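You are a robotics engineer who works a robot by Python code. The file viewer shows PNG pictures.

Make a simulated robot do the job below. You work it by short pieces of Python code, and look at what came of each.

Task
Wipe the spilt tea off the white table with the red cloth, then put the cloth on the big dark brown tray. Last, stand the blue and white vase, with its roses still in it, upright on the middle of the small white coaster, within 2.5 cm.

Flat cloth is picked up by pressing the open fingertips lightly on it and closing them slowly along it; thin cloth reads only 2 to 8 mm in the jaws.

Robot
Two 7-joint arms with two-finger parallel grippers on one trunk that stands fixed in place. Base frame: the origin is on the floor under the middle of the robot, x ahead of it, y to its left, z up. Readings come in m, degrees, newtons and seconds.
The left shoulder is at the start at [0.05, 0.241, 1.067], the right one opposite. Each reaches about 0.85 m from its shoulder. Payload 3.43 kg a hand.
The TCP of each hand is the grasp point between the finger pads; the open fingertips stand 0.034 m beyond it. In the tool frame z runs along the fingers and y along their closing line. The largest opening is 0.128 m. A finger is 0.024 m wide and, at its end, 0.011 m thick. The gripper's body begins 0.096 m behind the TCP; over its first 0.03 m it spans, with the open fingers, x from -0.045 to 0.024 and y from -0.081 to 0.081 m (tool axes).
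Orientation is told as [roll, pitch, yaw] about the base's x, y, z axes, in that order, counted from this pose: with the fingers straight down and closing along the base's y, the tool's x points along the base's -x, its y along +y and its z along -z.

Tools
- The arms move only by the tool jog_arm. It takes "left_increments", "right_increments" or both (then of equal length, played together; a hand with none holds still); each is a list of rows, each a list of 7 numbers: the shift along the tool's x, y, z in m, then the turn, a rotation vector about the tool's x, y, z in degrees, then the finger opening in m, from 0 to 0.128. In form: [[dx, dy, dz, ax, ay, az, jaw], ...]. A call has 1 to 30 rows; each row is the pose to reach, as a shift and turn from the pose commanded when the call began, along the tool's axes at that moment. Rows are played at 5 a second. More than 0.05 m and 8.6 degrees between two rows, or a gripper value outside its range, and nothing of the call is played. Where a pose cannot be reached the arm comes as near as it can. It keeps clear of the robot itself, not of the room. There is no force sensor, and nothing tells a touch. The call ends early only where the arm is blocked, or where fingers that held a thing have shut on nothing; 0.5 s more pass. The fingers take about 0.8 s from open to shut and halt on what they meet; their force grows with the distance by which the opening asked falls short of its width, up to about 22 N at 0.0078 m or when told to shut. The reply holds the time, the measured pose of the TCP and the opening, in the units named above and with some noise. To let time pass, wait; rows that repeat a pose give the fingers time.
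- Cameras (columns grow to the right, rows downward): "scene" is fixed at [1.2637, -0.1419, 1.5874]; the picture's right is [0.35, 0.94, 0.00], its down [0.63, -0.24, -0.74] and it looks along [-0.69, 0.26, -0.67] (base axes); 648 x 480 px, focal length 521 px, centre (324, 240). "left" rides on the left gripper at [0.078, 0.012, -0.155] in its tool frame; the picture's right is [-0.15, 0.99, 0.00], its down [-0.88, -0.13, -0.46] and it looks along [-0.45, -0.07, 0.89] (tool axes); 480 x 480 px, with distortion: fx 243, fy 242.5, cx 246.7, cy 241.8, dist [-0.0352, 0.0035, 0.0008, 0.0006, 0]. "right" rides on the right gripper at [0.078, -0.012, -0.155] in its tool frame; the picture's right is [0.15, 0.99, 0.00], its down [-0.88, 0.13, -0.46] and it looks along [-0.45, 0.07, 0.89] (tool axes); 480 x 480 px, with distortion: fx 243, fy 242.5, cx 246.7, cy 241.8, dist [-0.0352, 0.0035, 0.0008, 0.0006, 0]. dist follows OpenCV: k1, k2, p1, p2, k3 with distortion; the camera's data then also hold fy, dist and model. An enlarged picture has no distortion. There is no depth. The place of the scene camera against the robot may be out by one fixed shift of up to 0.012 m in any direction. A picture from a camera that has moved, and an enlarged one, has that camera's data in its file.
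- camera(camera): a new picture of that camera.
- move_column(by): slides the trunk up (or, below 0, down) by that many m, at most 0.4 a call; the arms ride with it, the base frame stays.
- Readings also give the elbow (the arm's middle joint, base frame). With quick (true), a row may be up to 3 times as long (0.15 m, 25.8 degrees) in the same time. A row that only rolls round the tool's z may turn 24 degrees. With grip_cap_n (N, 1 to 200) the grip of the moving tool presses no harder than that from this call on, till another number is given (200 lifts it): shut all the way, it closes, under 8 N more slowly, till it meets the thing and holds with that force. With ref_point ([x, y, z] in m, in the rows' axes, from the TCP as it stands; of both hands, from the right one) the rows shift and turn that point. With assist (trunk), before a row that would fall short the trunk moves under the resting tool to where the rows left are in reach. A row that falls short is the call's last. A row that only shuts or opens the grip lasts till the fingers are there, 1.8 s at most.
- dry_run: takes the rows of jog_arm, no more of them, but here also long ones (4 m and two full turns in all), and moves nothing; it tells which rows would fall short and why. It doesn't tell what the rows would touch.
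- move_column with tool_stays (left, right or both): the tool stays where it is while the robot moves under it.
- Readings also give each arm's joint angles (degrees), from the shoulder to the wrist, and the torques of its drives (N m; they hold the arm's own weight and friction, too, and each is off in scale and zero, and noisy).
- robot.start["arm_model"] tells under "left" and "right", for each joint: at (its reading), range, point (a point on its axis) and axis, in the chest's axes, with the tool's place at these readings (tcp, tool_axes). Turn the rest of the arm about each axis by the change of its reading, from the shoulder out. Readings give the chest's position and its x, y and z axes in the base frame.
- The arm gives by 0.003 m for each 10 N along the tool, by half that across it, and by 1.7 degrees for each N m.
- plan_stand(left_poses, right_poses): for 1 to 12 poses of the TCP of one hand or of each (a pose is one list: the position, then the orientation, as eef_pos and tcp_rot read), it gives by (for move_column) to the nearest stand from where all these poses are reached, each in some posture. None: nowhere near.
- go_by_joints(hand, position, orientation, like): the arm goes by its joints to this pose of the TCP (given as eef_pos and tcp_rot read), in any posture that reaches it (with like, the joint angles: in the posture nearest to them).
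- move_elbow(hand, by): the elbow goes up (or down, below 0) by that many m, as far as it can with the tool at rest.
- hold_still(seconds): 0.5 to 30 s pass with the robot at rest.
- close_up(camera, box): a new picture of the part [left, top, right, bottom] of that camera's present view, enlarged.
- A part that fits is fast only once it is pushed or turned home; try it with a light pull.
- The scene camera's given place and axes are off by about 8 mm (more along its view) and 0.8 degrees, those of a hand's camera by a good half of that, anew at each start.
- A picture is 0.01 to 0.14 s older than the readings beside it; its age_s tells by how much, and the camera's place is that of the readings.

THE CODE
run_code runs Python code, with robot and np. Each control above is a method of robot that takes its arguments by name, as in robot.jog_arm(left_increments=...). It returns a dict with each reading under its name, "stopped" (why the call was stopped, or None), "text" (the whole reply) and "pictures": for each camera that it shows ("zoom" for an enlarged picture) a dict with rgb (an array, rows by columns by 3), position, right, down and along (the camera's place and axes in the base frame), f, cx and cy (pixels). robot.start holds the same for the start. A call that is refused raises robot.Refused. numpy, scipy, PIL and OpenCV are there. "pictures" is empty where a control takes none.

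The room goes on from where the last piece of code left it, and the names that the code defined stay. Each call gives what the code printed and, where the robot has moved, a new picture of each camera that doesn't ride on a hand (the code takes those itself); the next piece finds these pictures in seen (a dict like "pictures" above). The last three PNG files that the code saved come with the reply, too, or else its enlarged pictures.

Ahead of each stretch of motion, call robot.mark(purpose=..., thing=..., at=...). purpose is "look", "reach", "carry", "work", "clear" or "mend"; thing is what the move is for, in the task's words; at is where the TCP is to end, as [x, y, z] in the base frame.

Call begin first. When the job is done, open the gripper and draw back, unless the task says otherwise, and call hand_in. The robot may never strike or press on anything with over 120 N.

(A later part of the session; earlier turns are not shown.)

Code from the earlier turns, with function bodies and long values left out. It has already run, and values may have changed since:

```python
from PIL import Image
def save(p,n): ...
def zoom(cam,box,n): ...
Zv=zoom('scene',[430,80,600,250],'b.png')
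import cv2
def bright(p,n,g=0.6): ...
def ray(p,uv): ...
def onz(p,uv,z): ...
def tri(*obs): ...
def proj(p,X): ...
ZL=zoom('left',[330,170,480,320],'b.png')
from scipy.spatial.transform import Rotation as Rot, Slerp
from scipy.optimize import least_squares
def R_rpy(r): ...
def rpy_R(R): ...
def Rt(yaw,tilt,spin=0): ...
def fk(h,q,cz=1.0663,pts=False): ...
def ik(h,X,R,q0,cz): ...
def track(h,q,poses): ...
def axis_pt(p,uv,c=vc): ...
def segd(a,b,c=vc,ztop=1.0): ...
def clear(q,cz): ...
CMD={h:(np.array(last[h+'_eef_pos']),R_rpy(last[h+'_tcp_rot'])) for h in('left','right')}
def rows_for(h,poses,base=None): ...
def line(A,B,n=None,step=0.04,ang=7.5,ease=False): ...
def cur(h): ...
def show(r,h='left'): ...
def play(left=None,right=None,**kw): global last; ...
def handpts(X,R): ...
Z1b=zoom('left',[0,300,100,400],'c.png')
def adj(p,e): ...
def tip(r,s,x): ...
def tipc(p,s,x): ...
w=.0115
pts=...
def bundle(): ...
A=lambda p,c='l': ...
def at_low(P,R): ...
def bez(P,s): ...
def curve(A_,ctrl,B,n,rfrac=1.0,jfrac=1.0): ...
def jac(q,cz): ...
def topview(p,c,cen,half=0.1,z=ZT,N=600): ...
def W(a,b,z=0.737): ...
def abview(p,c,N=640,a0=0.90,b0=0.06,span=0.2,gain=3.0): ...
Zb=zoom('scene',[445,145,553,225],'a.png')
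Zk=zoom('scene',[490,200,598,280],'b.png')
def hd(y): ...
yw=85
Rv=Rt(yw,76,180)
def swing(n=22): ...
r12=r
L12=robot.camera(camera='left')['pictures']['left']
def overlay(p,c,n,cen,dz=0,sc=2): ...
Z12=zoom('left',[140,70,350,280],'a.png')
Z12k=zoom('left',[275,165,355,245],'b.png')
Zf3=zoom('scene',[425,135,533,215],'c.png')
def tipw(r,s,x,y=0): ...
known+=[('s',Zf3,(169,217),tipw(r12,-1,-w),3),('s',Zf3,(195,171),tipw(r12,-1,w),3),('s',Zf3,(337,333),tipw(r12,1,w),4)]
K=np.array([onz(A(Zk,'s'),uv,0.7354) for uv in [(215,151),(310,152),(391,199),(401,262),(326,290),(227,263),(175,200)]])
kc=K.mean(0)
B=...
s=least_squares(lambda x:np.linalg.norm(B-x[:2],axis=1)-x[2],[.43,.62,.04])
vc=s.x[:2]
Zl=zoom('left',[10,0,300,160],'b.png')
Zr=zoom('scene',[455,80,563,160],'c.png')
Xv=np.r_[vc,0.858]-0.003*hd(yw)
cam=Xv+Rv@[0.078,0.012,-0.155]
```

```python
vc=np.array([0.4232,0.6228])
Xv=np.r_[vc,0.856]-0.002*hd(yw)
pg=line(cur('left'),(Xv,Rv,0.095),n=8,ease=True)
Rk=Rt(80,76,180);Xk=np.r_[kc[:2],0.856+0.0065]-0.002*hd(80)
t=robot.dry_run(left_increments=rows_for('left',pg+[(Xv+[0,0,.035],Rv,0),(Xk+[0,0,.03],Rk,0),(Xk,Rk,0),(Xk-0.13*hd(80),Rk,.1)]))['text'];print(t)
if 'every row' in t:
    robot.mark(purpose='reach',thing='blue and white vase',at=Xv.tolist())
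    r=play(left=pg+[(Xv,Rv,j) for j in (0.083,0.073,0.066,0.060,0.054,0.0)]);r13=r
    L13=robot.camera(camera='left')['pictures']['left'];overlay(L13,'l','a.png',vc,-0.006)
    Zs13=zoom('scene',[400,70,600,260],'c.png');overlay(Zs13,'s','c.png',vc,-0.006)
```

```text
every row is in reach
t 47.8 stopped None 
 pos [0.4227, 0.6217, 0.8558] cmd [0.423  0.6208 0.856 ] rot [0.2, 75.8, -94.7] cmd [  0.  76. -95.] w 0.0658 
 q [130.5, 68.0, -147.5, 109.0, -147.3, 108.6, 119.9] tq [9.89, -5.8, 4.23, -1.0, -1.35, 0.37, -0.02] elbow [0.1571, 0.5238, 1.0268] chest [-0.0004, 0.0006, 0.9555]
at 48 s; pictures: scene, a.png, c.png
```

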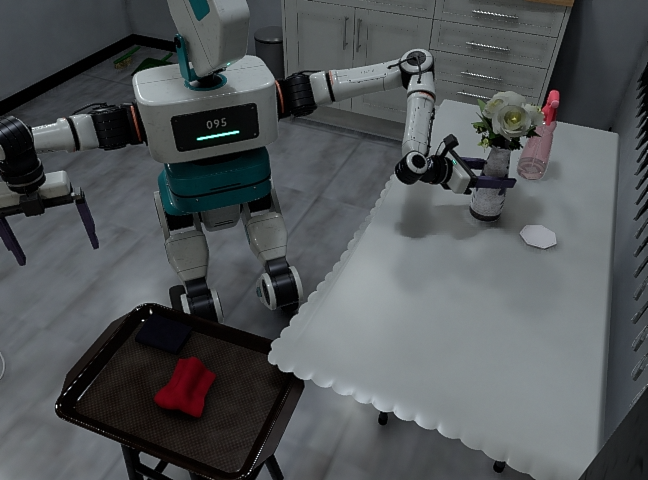

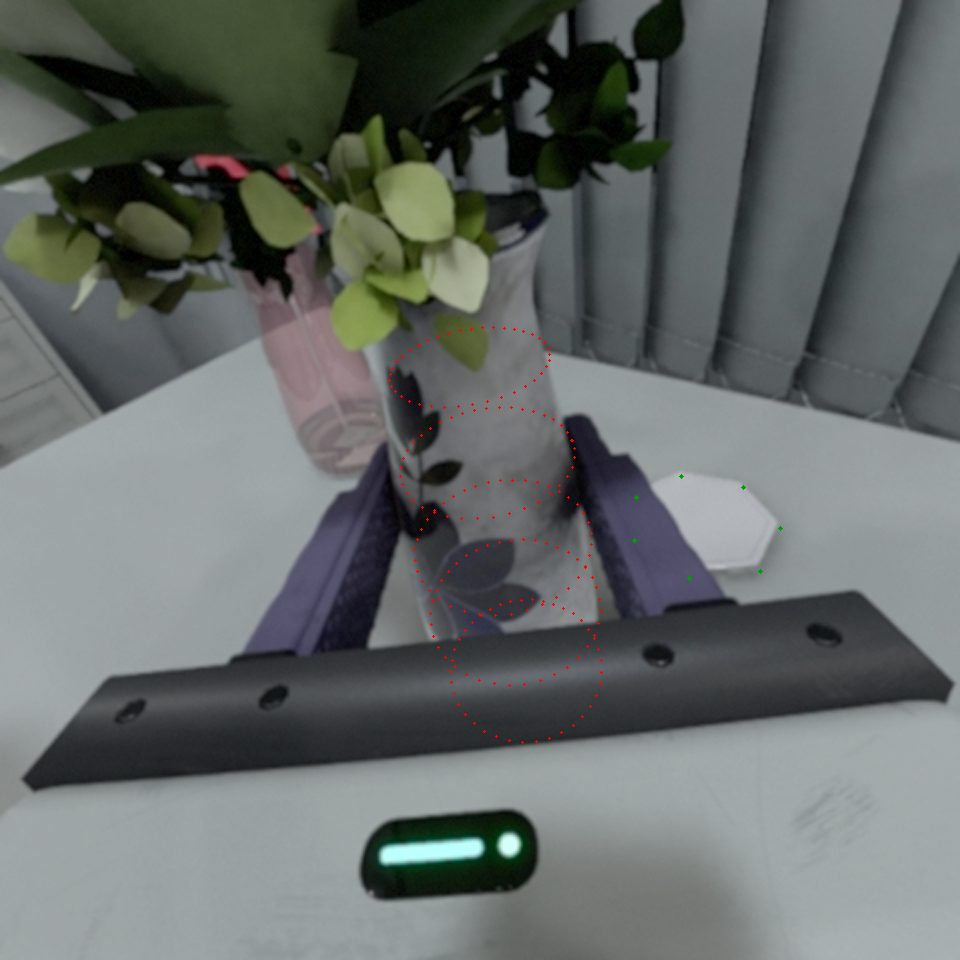

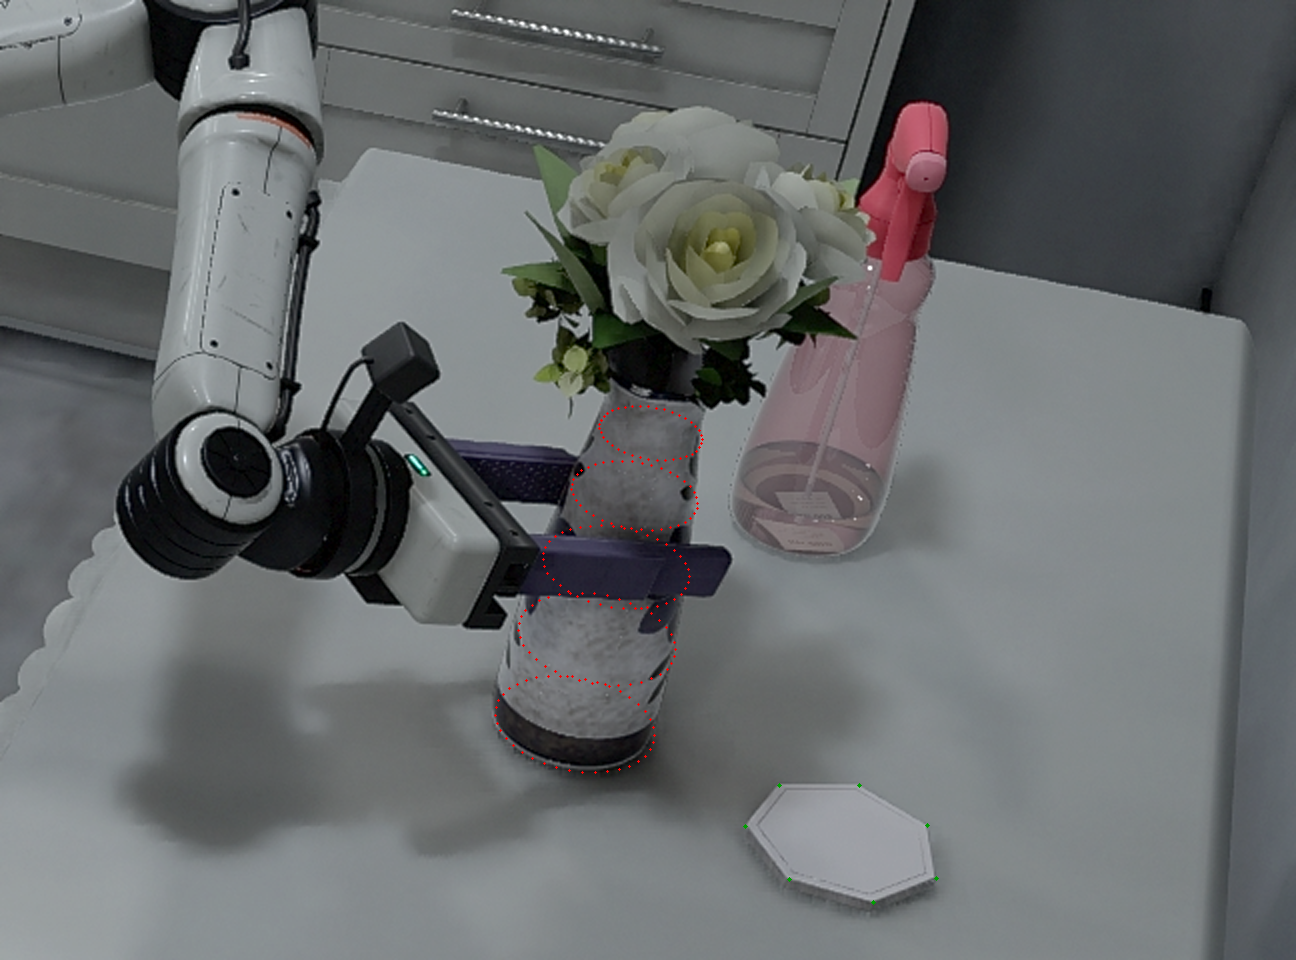

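```python
robot.mark(purpose='carry',thing='blue and white vase',at=Xk.tolist())
d=(Xk-Xv)*[1,1,0]
Xl=Xv+0.12*d+[0,0,0.035]
r=play(left=curve(cur('left'),[Xv+[0,0,0.028]],(Xl,Rv,0.0),6));r14=r
L14=robot.camera(camera='left')['pictures']['left']
bright({'rgb':np.hstack([L13['rgb'],L14['rgb']])},'a.png',0.7)
dd=np.array(r['left_eef_pos'])-r13['left_eef_pos']
Zs=zoom('scene',[400,60,600,260],'c.png');overlay(Zs,'s','c.png',vc+dd[:2],-0.006+dd[2])
```

```text
t 49.8 stopped None 
 pos [0.4382, 0.6286, 0.89] cmd [0.4383 0.6291 0.891 ] rot [-0.2, 76.0, -95.2] cmd [ -0.  76. -95.] w 0.0567 
 q [126.5, 69.6, -136.3, 105.3, -150.5, 109.4, 110.7] tq [8.72, -5.41, 3.85, -0.69, -0.72, 0.03, -0.07] elbow [0.1569, 0.528, 1.0203] chest [-0.0011, -0.0001, 0.9584]
at 50 s; pictures: scene, a.png, c.png
```

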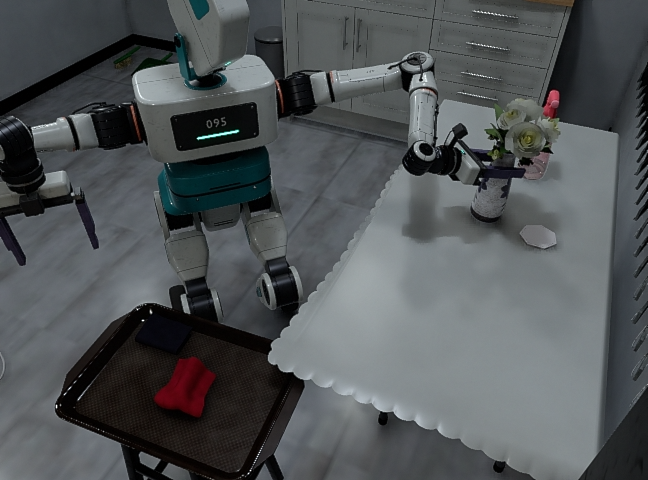

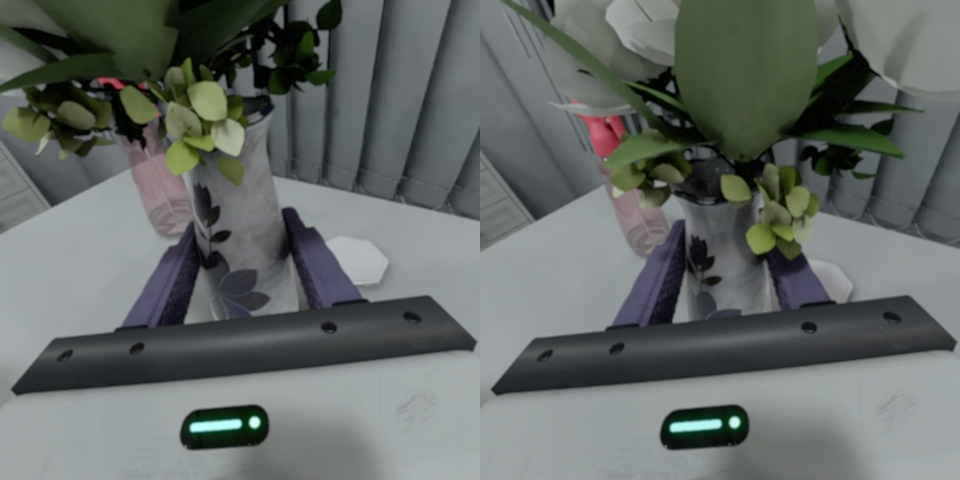

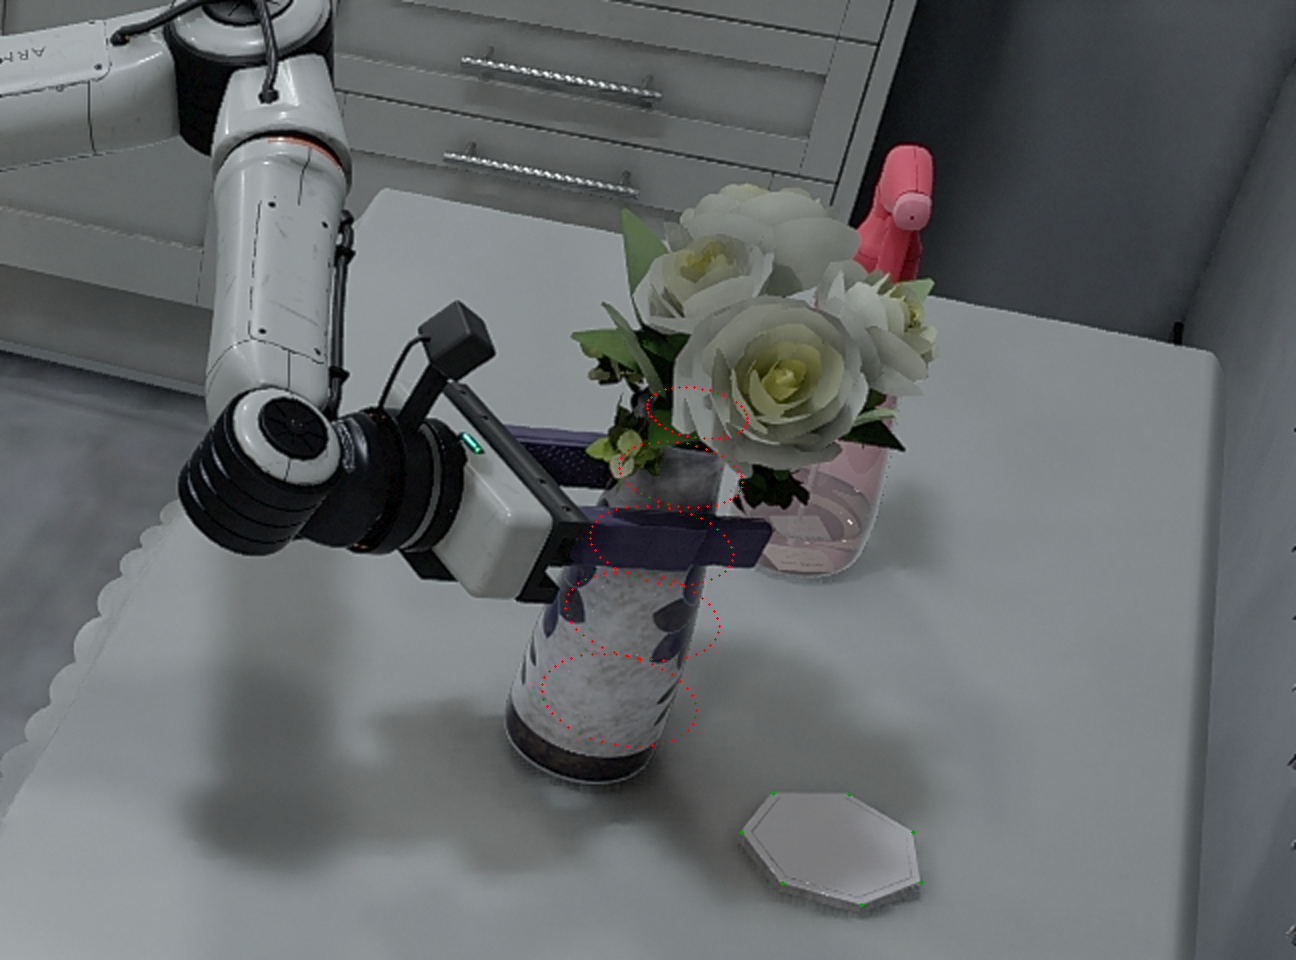

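```python
Zb14=zoom('scene',[445,145,553,225],'a.png');bright(Zb14,'a.png',0.6)
Zr14=zoom('scene',[455,95,575,185],'b.png');bright(Zr14,'b.png',0.5)
Z14=zoom('left',[120,100,380,360],'c.png');bright(Z14,'c.png',0.5)
for rr in (r12,r13,r14):
    print(rr['left_joint torques']);print(jac(rr['left_joint angles'],0.956))
```

```text
[11.41, -4.44, 3.59, -1.45, -0.85, 0.58, -0.08]
[[ 0.0866 -0.1949  0.1783 -0.0803 -0.1525 -0.1641 -0.    ]
 [ 0.      0.2151 -0.1934 -0.2002 -0.0413  0.0737  0.    ]
 [ 0.3719 -0.1793  0.1744 -0.1079 -0.1439  0.1527  0.    ]]
[9.89, -5.8, 4.23, -1.0, -1.35, 0.37, -0.02]
[[ 0.1005 -0.2888  0.1856  0.0347 -0.1152 -0.2014 -0.    ]
 [ 0.      0.2176 -0.1192 -0.2848 -0.0385  0.0459  0.    ]
 [ 0.3721 -0.2467  0.2368 -0.1075 -0.1878  0.1141  0.    ]]
[8.72, -5.41, 3.85, -0.69, -0.72, 0.03, -0.07]
[[ 0.0669 -0.3109  0.1429  0.0646 -0.083  -0.218  -0.    ]
 [ 0.      0.2732 -0.0995 -0.2889 -0.0433  0.0397  0.    ]
 [ 0.3894 -0.23    0.2566 -0.085  -0.2019  0.0811  0.    ]]
at 50 s; pictures: a.png, b.png, c.png
```

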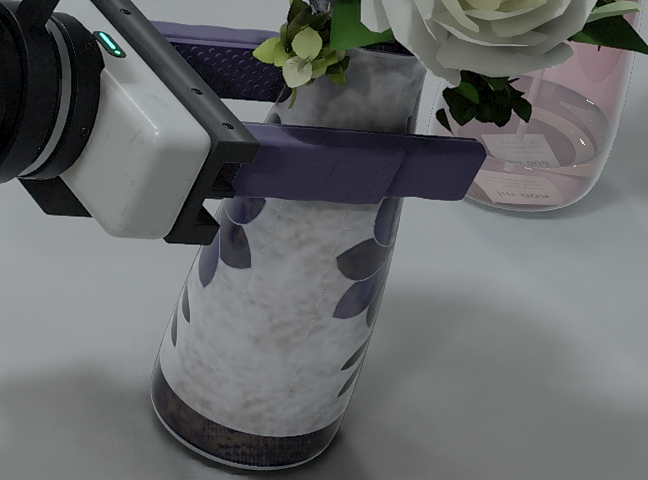

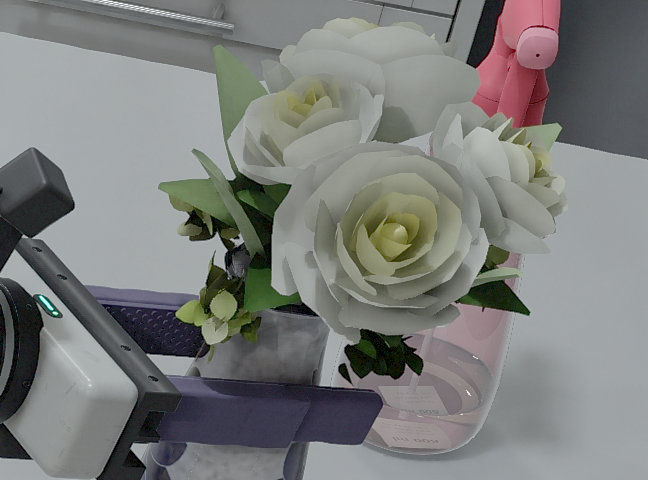

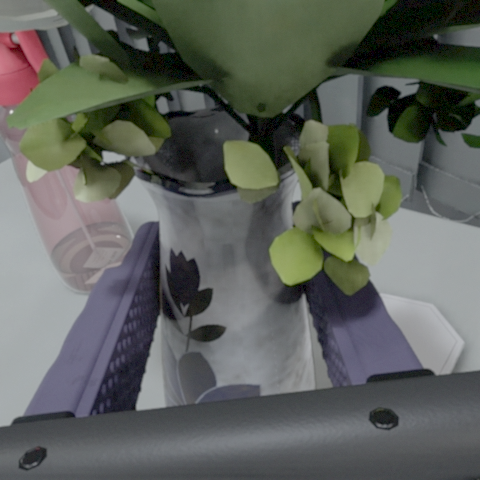

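```python
print('right edge',[axis_pt(A(Z12),uv,vc) for uv in [(248,32),(244,55),(240,80),(243,110),(252,145),(266,190),(282,245),(297,310),(305,370)]])
print('right L13',[axis_pt(A(L13),(u/2-.5,v/2-.5),vc) for u,v in [(548,212),(541,245),(534,280),(535,310),(543,350),(556,400),(567,440)]])
print('left L13',[axis_pt(A(L13),(u/2-.5,v/2-.5),vc) for u,v in [(325,275),(362,350),(376,390),(385,430)]])
for nme,a,b in [('p2',(250,268),None),('leaf',(293,108),(352,294)),('p1',(266,199),(260,386))]:
    if b: print(nme,tri((A(Zb14,'s'),a),(A(Z14),b)))
B=np.array([onz(A(Zb14,'s'),uv,0.7325)[:2] for uv in [(220,461),(260,469),(300,465),(325,452),(338,432)]]);print(np.linalg.norm(B-vc,axis=1))
def crop(p,box,n,sc=4,g=0.5):
    im=Image.fromarray((255*(p['rgb']/255.)**g).astype(np.uint8)).crop(box);im.resize((im.width*sc,im.height*sc),Image.BICUBIC).save(n)
crop(Z12,(90,0,290,200),'a.png');crop(L13,(130,60,330,260),'b.png')
Zl14=zoom('left',[20,0,460,300],'c.png');bright(Zl14,'c.png',0.5)
print(r14['text'])
```

```text
right edge [(np.float64(0.941), np.float64(-0.029)), (np.float64(0.934), np.float64(-0.026)), (np.float64(0.925), np.float64(-0.024)), (np.float64(0.914), np.float64(-0.023)), (np.float64(0.9), np.float64(-0.025)), (np.float64(0.879), np.float64(-0.029)), (np.float64(0.85), np.float64(-0.034)), (np.float64(0.81), np.float64(-0.039)), (np.float64(0.763), np.float64(-0.042))]
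right L13 [(np.float64(0.945), np.float64(-0.025)), (np.float64(0.938), np.float64(-0.023)), (np.float64(0.929), np.float64(-0.021)), (np.float64(0.921), np.float64(-0.02)), (np.float64(0.91), np.float64(-0.022)), (np.float64(0.893), np.float64(-0.024)), (np.float64(0.878), np.float64(-0.027))]
left L13 [(np.float64(0.941), np.float64(0.031)), (np.float64(0.92), np.float64(0.028)), (np.float64(0.908), np.float64(0.028)), (np.float64(0.895), np.float64(0.029))]
leaf (array([0.468 , 0.5699, 0.9272]), [0.0007, 0.0007])
p1 (array([0.4426, 0.591 , 0.8635]), [0.001, 0.001])
[0.0409 0.0422 0.0425 0.042  0.0414]
time_s: 49.8
left_eef_pos: [0.4382, 0.6286, 0.89]
left_tcp_rot: [-0.2, 76.0, -95.2]
left_width: 0.0567
left_joint angles: [126.5, 69.6, -136.3, 105.3, -150.5, 109.4, 110.7]
left_joint torques: [8.72, -5.41, 3.85, -0.69, -0.72, 0.03, -0.07]
left_elbow: [0.1569, 0.528, 1.0203]
right_eef_pos: [0.3586, -0.3827, 0.8918]
right_tcp_rot: [0.0, 0.0, 0.0]
right_width: 0.1281
right_joint angles: [113.1, 75.8, -83.4, 110.7, -73.3, 114.8, -141.1]
right_joint torques: [7.72, -4.14, 5.63, -1.47, 0.34, -0.07, -0.13]
right_elbow: [0.1384, -0.5388, 0.998]
left joints allow a turn about the tool's z of: [280.0, -70.0]
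trunk travel left (down, up): [-0.128, 0.273]
chest position: [-0.0011, -0.0001, 0.9584]
chest axes: [[1.0, 0.0, 0.0003], [0.0, 1.0, 0.0003], [-0.0003, -0.0003, 1.0]]
at 50 s; pictures: a.png, b.png, c.png
```

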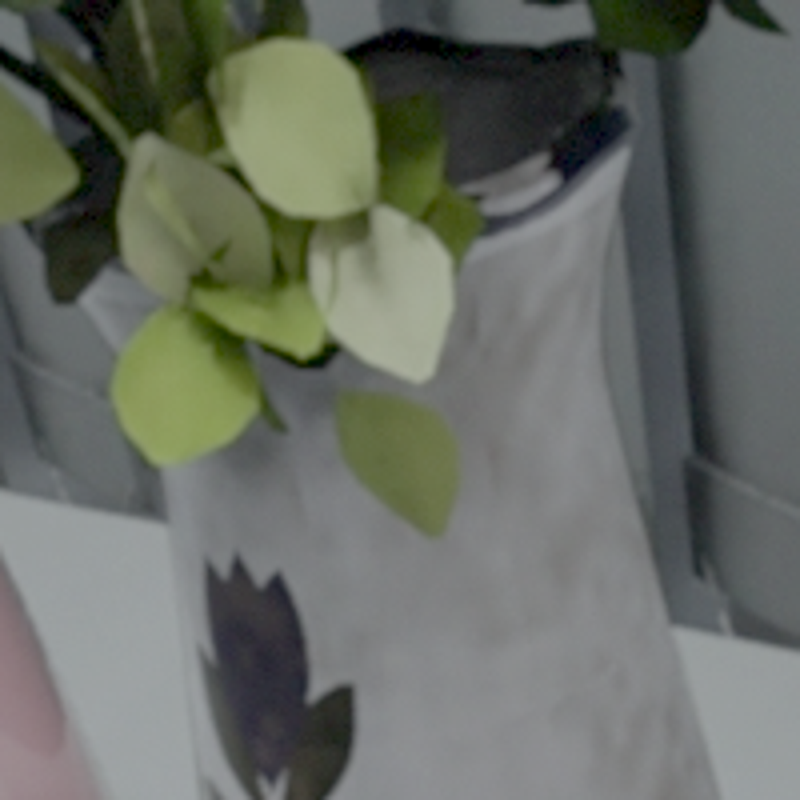

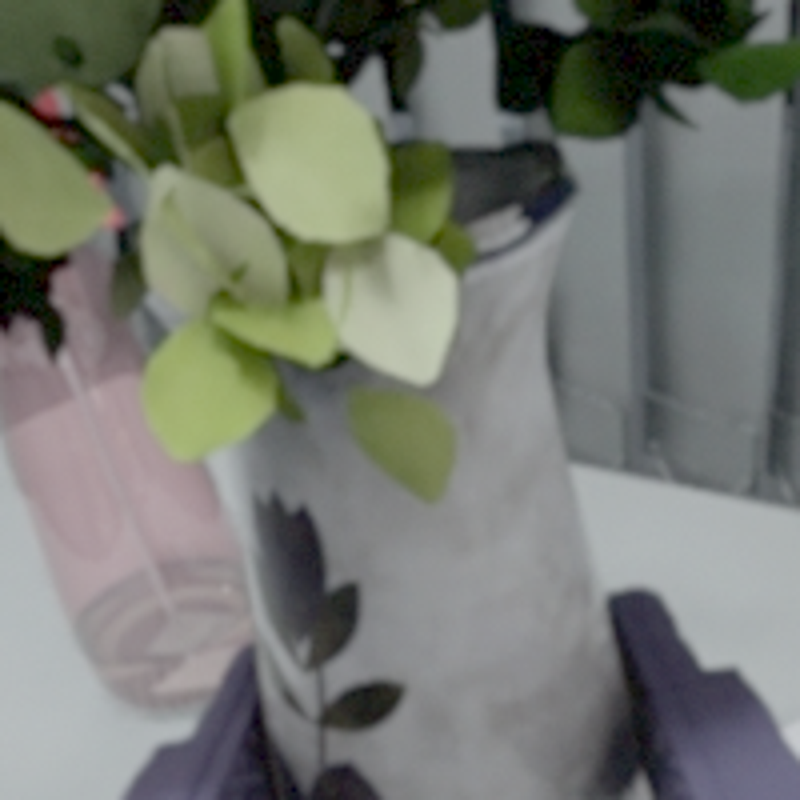

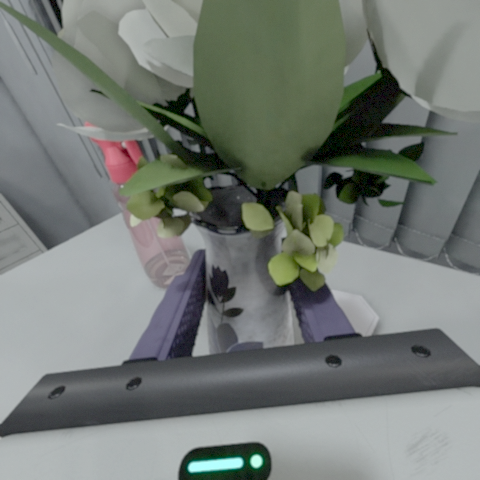

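```python
def match(p0,p1,uv,h=22,sr=45):
    g0=cv2.cvtColor(p0['rgb'],cv2.COLOR_RGB2GRAY);g1=cv2.cvtColor(p1['rgb'],cv2.COLOR_RGB2GRAY);u,v=uv
    T=g0[v-h:v+h,u-h:u+h];v0=max(0,v-h-sr);S_=g1[v0:v+h+sr,u-h-sr:u+h+sr]
    m=cv2.matchTemplate(S_,T,cv2.TM_CCOEFF_NORMED);_,mx,_,l=cv2.minMaxLoc(m);return (u-sr+l[0],v0+h+l[1]),round(mx,2)
zs_=[0.729,0.76,0.79,0.81,0.832,0.85,0.879,0.9,0.917,0.93,0.942];rs_=[.04,.0405,.0385,.0375,.035,.033,.0285,.025,.0235,.0245,.028]
def onvase(p,uv):
    o,d=ray(p,uv)
    for t in np.arange(0.1,1.7,0.0002):
        X=o+t*d
        if 0.729<X[2]<0.942 and np.linalg.norm(X[:2]-vc)<np.interp(X[2],zs_,rs_):return X
obs=[]
for uv in [(228,248),(332,245),(333,295),(342,360),(338,380),(180,312)]:
    m=match(Zb,Zb14,uv,16);P=onvase(A(Zb,'s'),uv);print(uv,m,P);obs.append((P,A(Zb14,'s'),m[0]))
for a,b in [((194,211),(227,330)),((232,273),(260,386)),((177,243),(203,353)),((178,171),(212,288))]:
    P=onvase(A(Z12),a);obs.append((P,A(Z14),b))
b0=np.r_[vc,0.729]
def f(x):
    Rm_=Rot.from_rotvec(x[2:]).as_matrix();t=np.r_[x[:2],0.038*np.hypot(x[2],x[3])]
    return np.concatenate([proj(p,b0+t+Rm_@(P-b0))-uv for P,p,uv in obs])
s=least_squares(f,[0,0,-.02,.08,0],x_scale=[.01,.01,.1,.1,.1]);print(s.x[:2],np.degrees(s.x[2:]),s.fun.round(1))
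print('axis at grip',b0+np.r_[s.x[:2],0]+Rot.from_rotvec(s.x[2:]).as_matrix()@[0,0,0.147])
for y_,tl in((85,84),(85,88),(90,88),(90,84)):
    Rn=Rt(y_,tl,180);Xn=np.r_[vc,0.917];Xn2=np.r_[kc[:2],0.924]
    print(y_,tl,robot.dry_run(left_increments=rows_for('left',[(np.r_[vc,0.888],Rv,0),(Xn,Rn,.07),(Xn+[0,0,.04],Rn,0),(Xn2+[0,0,.03],Rn,0),(Xn2,Rn,0),(Xn2-0.15*hd(y_)-[0,0,.01],Rt(y_,tl-4,180),.1)]))['text'])
```

```text
(228, 248) ((243, 257), 0.97) [0.4297 0.5883 0.8307]
(332, 245) ((348, 261), 0.98) [0.4564 0.6169 0.843 ]
(333, 295) ((346, 308), 0.96) [0.4596 0.6216 0.8189]
(342, 360) ((347, 371), 0.79) [0.4601 0.6356 0.7817]
(338, 380) ((343, 389), 0.82) [0.4607 0.6359 0.7714]
(180, 312) ((189, 313), 0.85) [0.4138 0.5854 0.7874]
[ 0.0021 -0.0029] [-1.6322  5.0661 -0.447 ] [ 1.6 -1.3  1.7 -0.1 -0.2  1.1  0.7 -0.2 -1.2  0.7  0.3 -0.8 -0.7 -1.6  1.1  1.7 -2.2  2.1  1.2  0.5]
axis at grip [0.4383 0.624  0.8754]
85 84 every row is in reach
85 88 every row is in reach
90 88 left hand would fall short: row 2, 3 (row 2: joint 3, 6 at its end (1 is at the shoulder); short by 0.008 m and 3.0 degrees; another posture of the arm reaches the last pose; with assist the robot looks for a place from which the rows are in reach)
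90 84 left hand would fall short: row 3 (row 3: joint 3, 6 at its end (1 is at the shoulder); short by 0.041 m and 0.0 degrees; another posture of the arm reaches the last pose; with assist the robot looks for a place from which the rows are in reach)
at 50 s; pictures: scene
```

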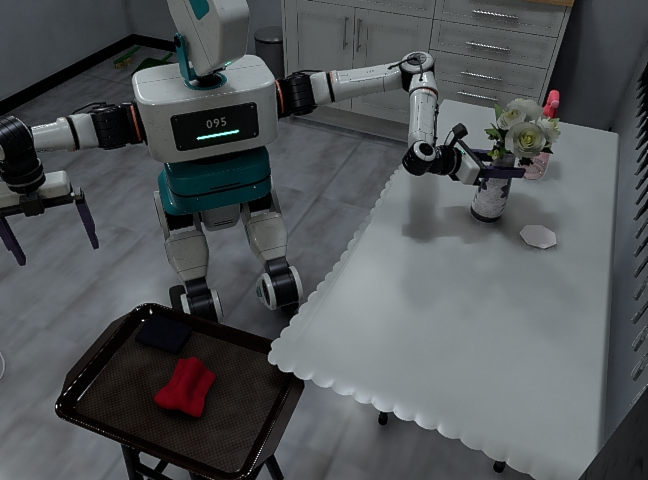

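```python
Xr=CMD['left'][0]+[-0.0134,-0.0045,-0.003]
robot.mark(purpose='mend',thing='blue and white vase',at=Xr.tolist())
p=line(cur('left'),(Xr,Rv,0.0),n=6,ease=True)+[(Xr,Rv,j) for j in (0.055,0.062,0.069,0.076)]
r=play(left=p);r15=r
Zb15=zoom('scene',[445,145,553,225],'a.png');overlay(Zb15,'s','a.png',vc,-0.006,1)
Zr15=zoom('scene',[455,85,575,175],'b.png');bright(Zr15,'b.png',0.5)
L15=robot.camera(camera='left')['pictures']['left'];overlay(L15,'l','c.png',vc,-0.006)
```

```text
t 52.3 stopped None 
 pos [0.4245, 0.6245, 0.8881] cmd [0.4249 0.6246 0.888 ] rot [-0.3, 75.9, -95.0] cmd [  0.  76. -95.] w 0.0754 
 q [127.3, 72.0, -136.5, 108.8, -151.7, 111.5, 110.7] tq [9.35, -5.3, 4.31, -0.78, -1.31, 0.29, -0.07] elbow [0.146, 0.5339, 1.013] chest [-0.0009, 0.0001, 0.9584]
at 52 s; pictures: scene, a.png, b.png, c.png
```

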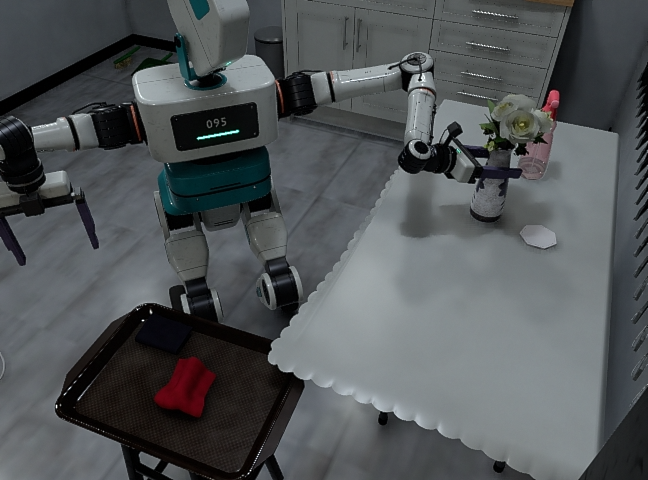

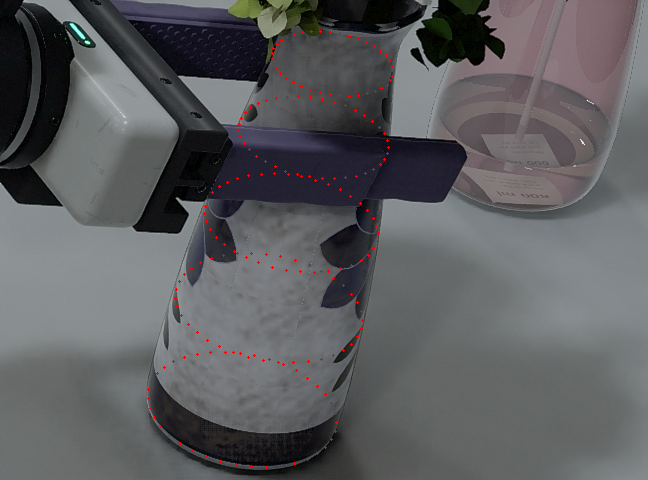

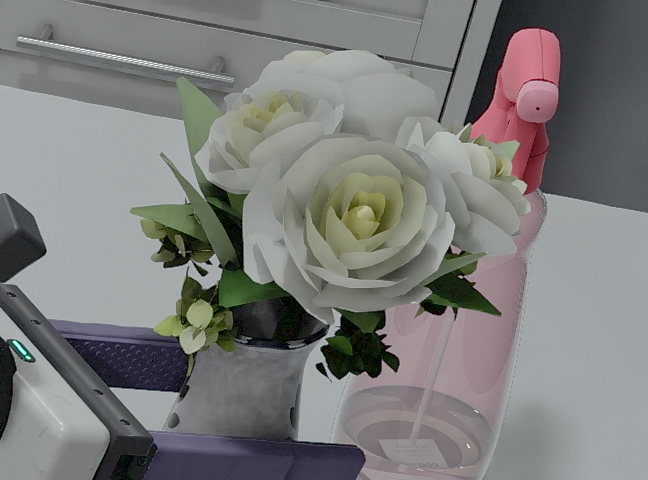

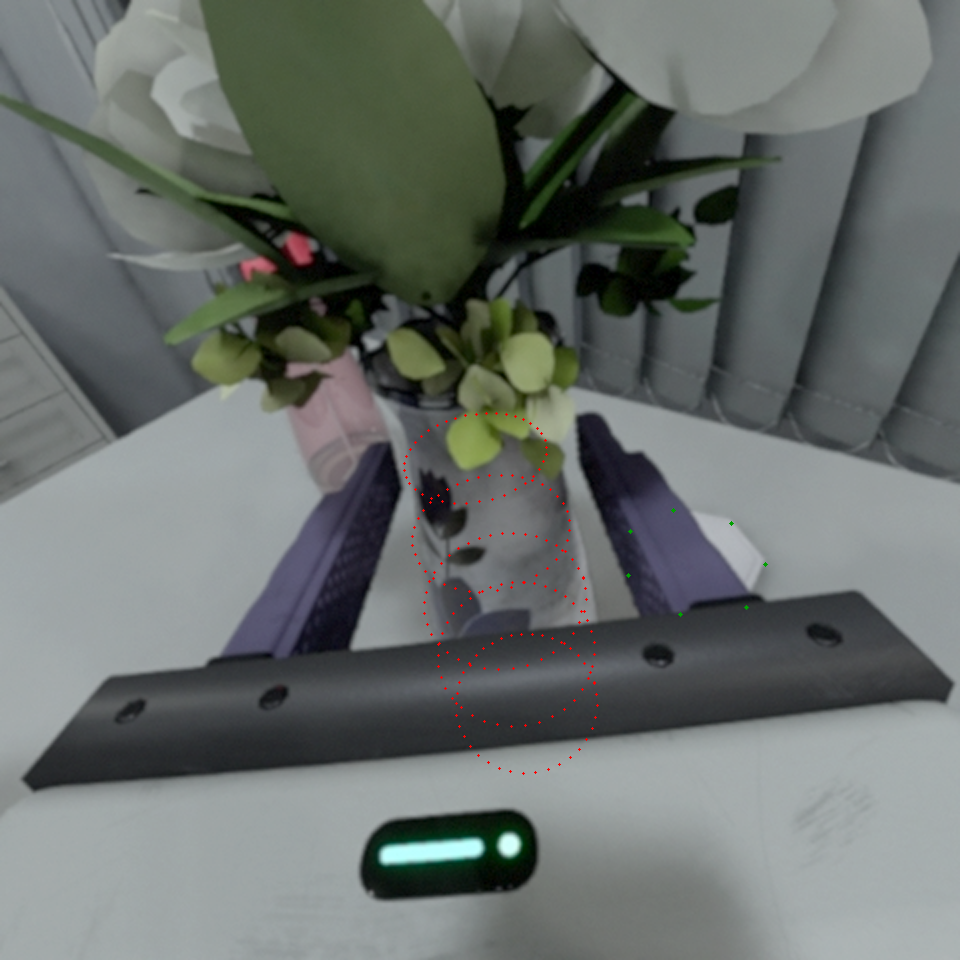

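```python
def oncyl(p,uv,rad):
    o,d=ray(p,uv)
    for t in np.arange(0.05,1.7,0.0002):
        X=o+t*d
        if np.linalg.norm(X[:2]-vc)<rad:return X
print('lip',oncyl(A(L15),(210,201),.028),oncyl(A(Zr15,'s'),(280,347),.028),oncyl(A(Zr15,'s'),(245,342),.028),oncyl(A(Z12),(225,52),.028))
print('leaf',tri((A(Zr15,'s'),(188,374)),(A(L15),(276,238))),tri((A(Zr15,'s'),(130,210)),(A(L15),(83,170))),tri((A(Zr15,'s'),(178,78)),(A(L15),(-1,48))))
Rn=Rt(85,86,180);Xn=np.r_[vc,0.915]-0.003*hd(85)
pn=line(cur('left'),(Xn,Rn,0.072),n=6,ease=True)+[(Xn,Rn,j) for j in (0.062,0.054,0.048,0.042,0.0)]
pl=line(pn[-1],(Xn+[0,0,.03],Rn,0.0),n=7,ease=True)
print(robot.dry_run(left_increments=rows_for('left',pn+pl))['text'])
cam=Xn+Rn@[0.078,0.012,-0.155];print(cam,[onz(A(Zr15,'s'),(161,153),z) for z in(1.0,1.02,1.04)])
q=np.array(r15['left_joint angles'])
for X,R,j in (pn[5],pl[-1]):
    q,e,a=ik('left',X,R,q,0.958);print(q.round(0),e,a,clear(q,0.958))
```

```text
lip [0.4138 0.5965 0.9454] [0.4494 0.6135 0.9405] [0.441  0.6013 0.9408] [0.4409 0.6012 0.9411]
leaf (array([0.4404, 0.5762, 0.9309]), [0.0012, 0.0012]) (array([0.3796, 0.5746, 0.978 ]), [0.0, 0.0]) (array([0.3487, 0.6139, 1.016 ]), [0.0038, 0.0038])
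every row is in reach
[0.4219 0.4702 1.0036] [array([0.3741, 0.5889, 1.    ]), array([0.4046, 0.5639, 1.02  ]), array([0.4352, 0.5389, 1.04  ])]
[ 132.   68. -146.  110. -157.  115.  114.] 1.265190915614243e-06 0.0001540128961473834 {'up': np.float64(0.293), 'fore': np.float64(0.219), 'hand': np.float64(0.007)}
[ 138.   68. -147.  110. -156.  115.  110.] 9.710355896227537e-05 0.012024504405850142 {'up': np.float64(0.301), 'fore': np.float64(0.22), 'hand': np.float64(0.007)}
at 52 s; pictures: scene
```

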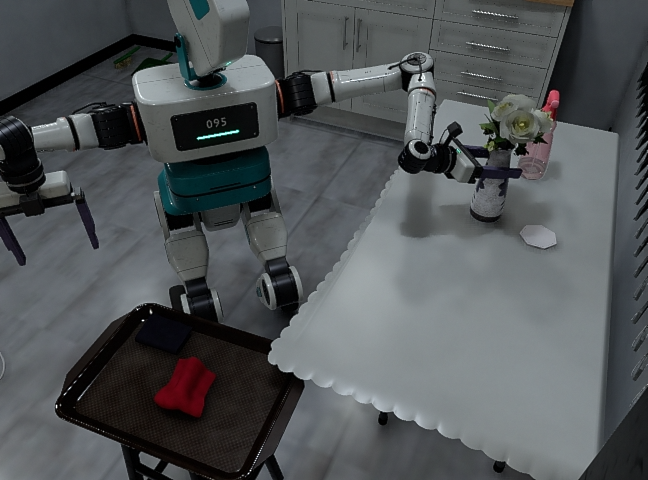

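```python
Rn=Rt(84,85,180);Xn=np.r_[vc,0.915]-0.003*hd(84)
pn=line(cur('left'),(Xn,Rn,0.072),n=5,ease=True)+[(Xn,Rn,j) for j in (0.062,0.054,0.048,0.042,0.0)]
robot.mark(purpose='mend',thing='blue and white vase',at=Xn.tolist())
r=play(left=pn);r16=r
Zb16=zoom('scene',[445,145,553,225],'a.png');overlay(Zb16,'s','a.png',vc,-0.006,1)
Zr16=zoom('scene',[455,85,575,175],'b.png');bright(Zr16,'b.png',0.5)
L16=robot.camera(camera='left')['pictures']['left'];overlay(L16,'l','c.png',vc,-0.006)
```

```text
t 55.3 stopped None 
 pos [0.4251, 0.6203, 0.9163] cmd [0.4229 0.6198 0.915 ] rot [1.1, 85.1, -94.9] cmd [ -0.  85. -96.] w 0.0489 
 q [127.6, 71.3, -138.6, 110.9, -160.4, 115.2, 109.8] tq [9.53, -5.41, 4.21, -0.76, -1.27, 0.35, -0.03] elbow [0.1473, 0.5296, 1.0153] chest [-0.0009, 0.0001, 0.9584]
at 55 s; pictures: scene, a.png, b.png, c.png
```

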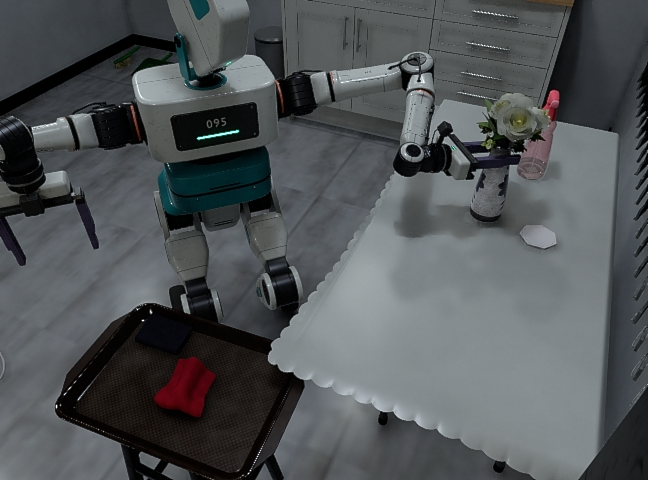

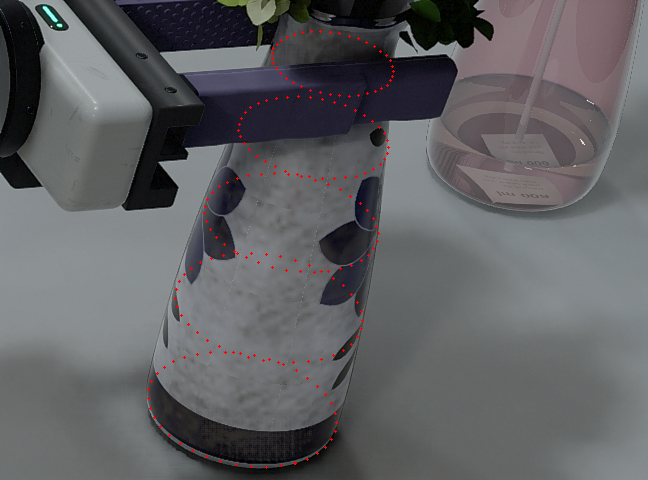

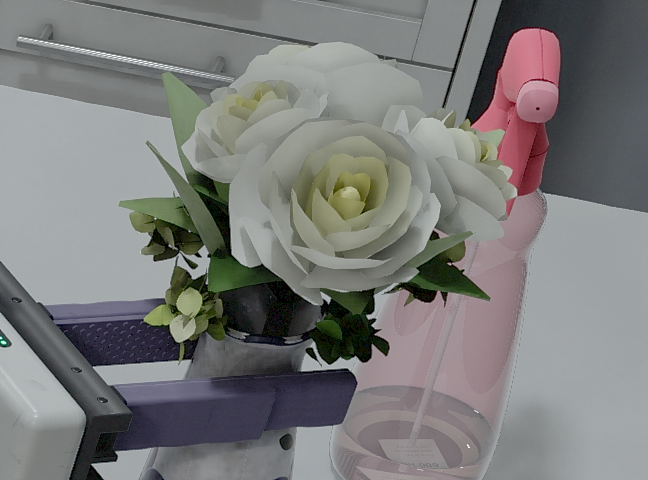

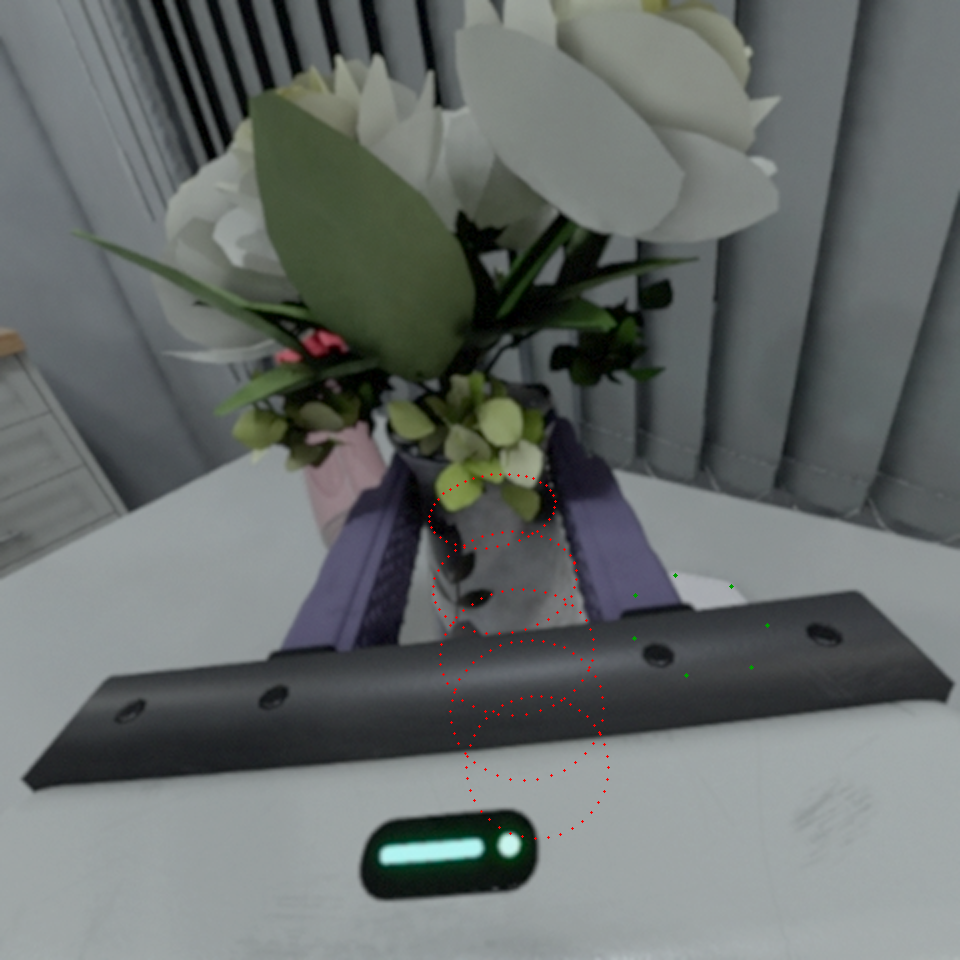

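```python
Xk=np.r_[kc[:2],0.915+0.0065]-0.003*hd(80)
pl=line(cur('left'),(Xn+[0,0,.028],Rn,0.0),n=7,ease=True)
t=robot.dry_run(left_increments=rows_for('left',pl))['text'];print(t)
if 'every row' in t:
    robot.mark(purpose='carry',thing='blue and white vase',at=Xk.tolist())
    r=play(left=pl);r17=r
    dd=np.array(r['left_eef_pos'])-r16['left_eef_pos']
    Zb17=zoom('scene',[445,145,553,225],'a.png');overlay(Zb17,'s','a.png',vc+dd[:2],-0.006+dd[2],1)
    Zr17=zoom('scene',[455,75,585,175],'b.png');bright(Zr17,'b.png',0.5)
    L17=robot.camera(camera='left')['pictures']['left'];bright({'rgb':np.hstack([L16['rgb'],L17['rgb']])},'c.png',0.6)
```

```text
every row is in reach
t 57.2 stopped None 
 pos [0.4218, 0.6181, 0.9422] cmd [0.4229 0.6198 0.943 ] rot [1.2, 85.2, -94.7] cmd [ -0.  85. -96.] w 0.0489 
 q [134.6, 71.0, -141.4, 111.5, -158.9, 115.3, 106.5] tq [11.22, -6.99, 5.14, -0.99, -2.41, 0.49, -0.05] elbow [0.142, 0.528, 1.0241] chest [-0.0001, 0.0008, 0.9574]
at 57 s; pictures: scene, a.png, b.png, c.png
```

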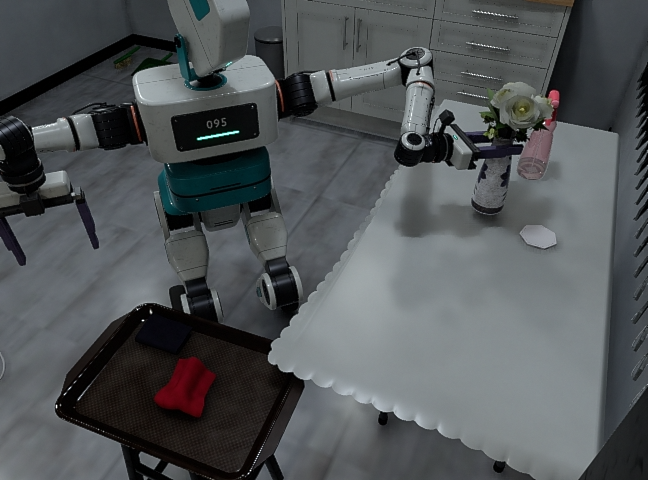

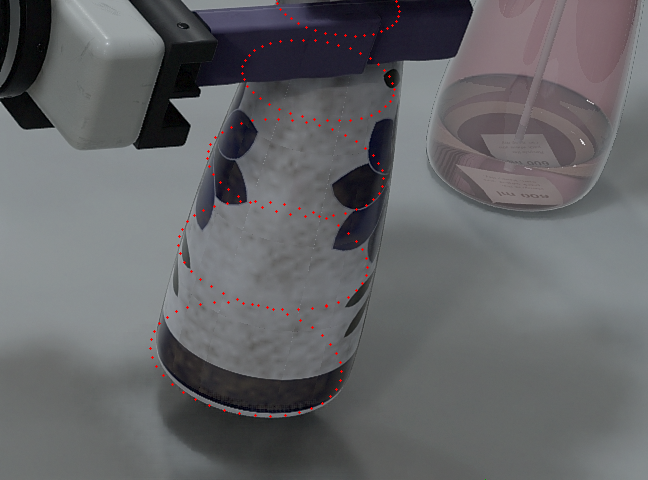

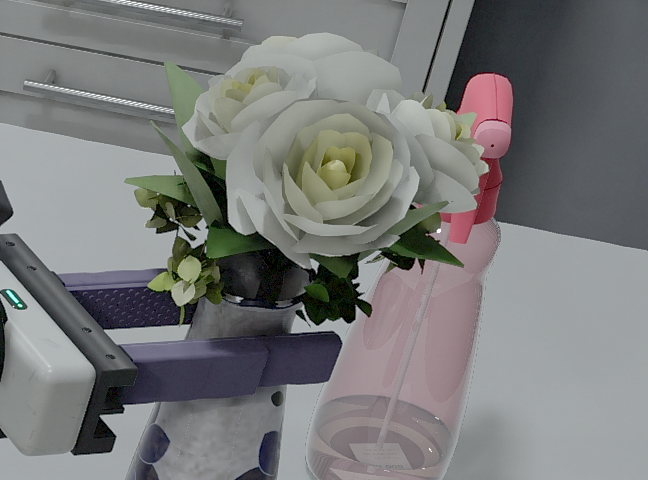

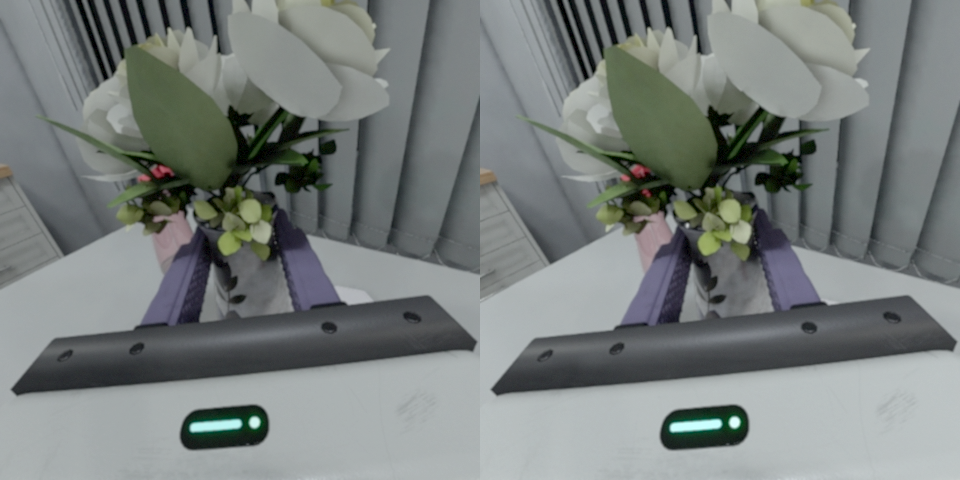

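```python
Rk=Rt(80,85,180)
Xa=Xk+[0,0,0.007]
p=curve(cur('left'),[CMD['left'][0]+[0.07,0.04,0.006],Xk+[0,0,0.032]],(Xa,Rk,0.0),16)
t=robot.dry_run(left_increments=rows_for('left',p+[(Xk-[0,0,.003],Rk,0)]))['text'];print(t)
if 'every row' in t:
    r=play(left=p);r18=r
    Zk18=zoom('scene',[490,185,598,265],'a.png');overlay(Zk18,'s','a.png',kc,-0.006+r['left_eef_pos'][2]-0.9163,2)
    Zs=zoom('scene',[440,80,640,270],'b.png');bright(Zs,'b.png',0.6)
    L18=robot.camera(camera='left')['pictures']['left'];bright({'rgb':np.hstack([L17['rgb'],L18['rgb']])},'c.png',0.6)
```

```text
every row is in reach
t 60.7 stopped None 
 pos [0.5497, 0.6893, 0.9285] cmd [0.5502 0.6889 0.9285] rot [0.4, 85.0, -99.8] cmd [  -0.   85. -100.] w 0.0489 
 q [117.0, 56.3, -134.5, 75.5, -154.8, 88.8, 106.3] tq [15.87, -4.65, 4.29, -2.5, -2.55, 0.38, -0.09] elbow [0.2192, 0.4901, 1.0301] chest [0.0001, 0.0012, 0.956]
at 61 s; pictures: scene, a.png, b.png, c.png
```

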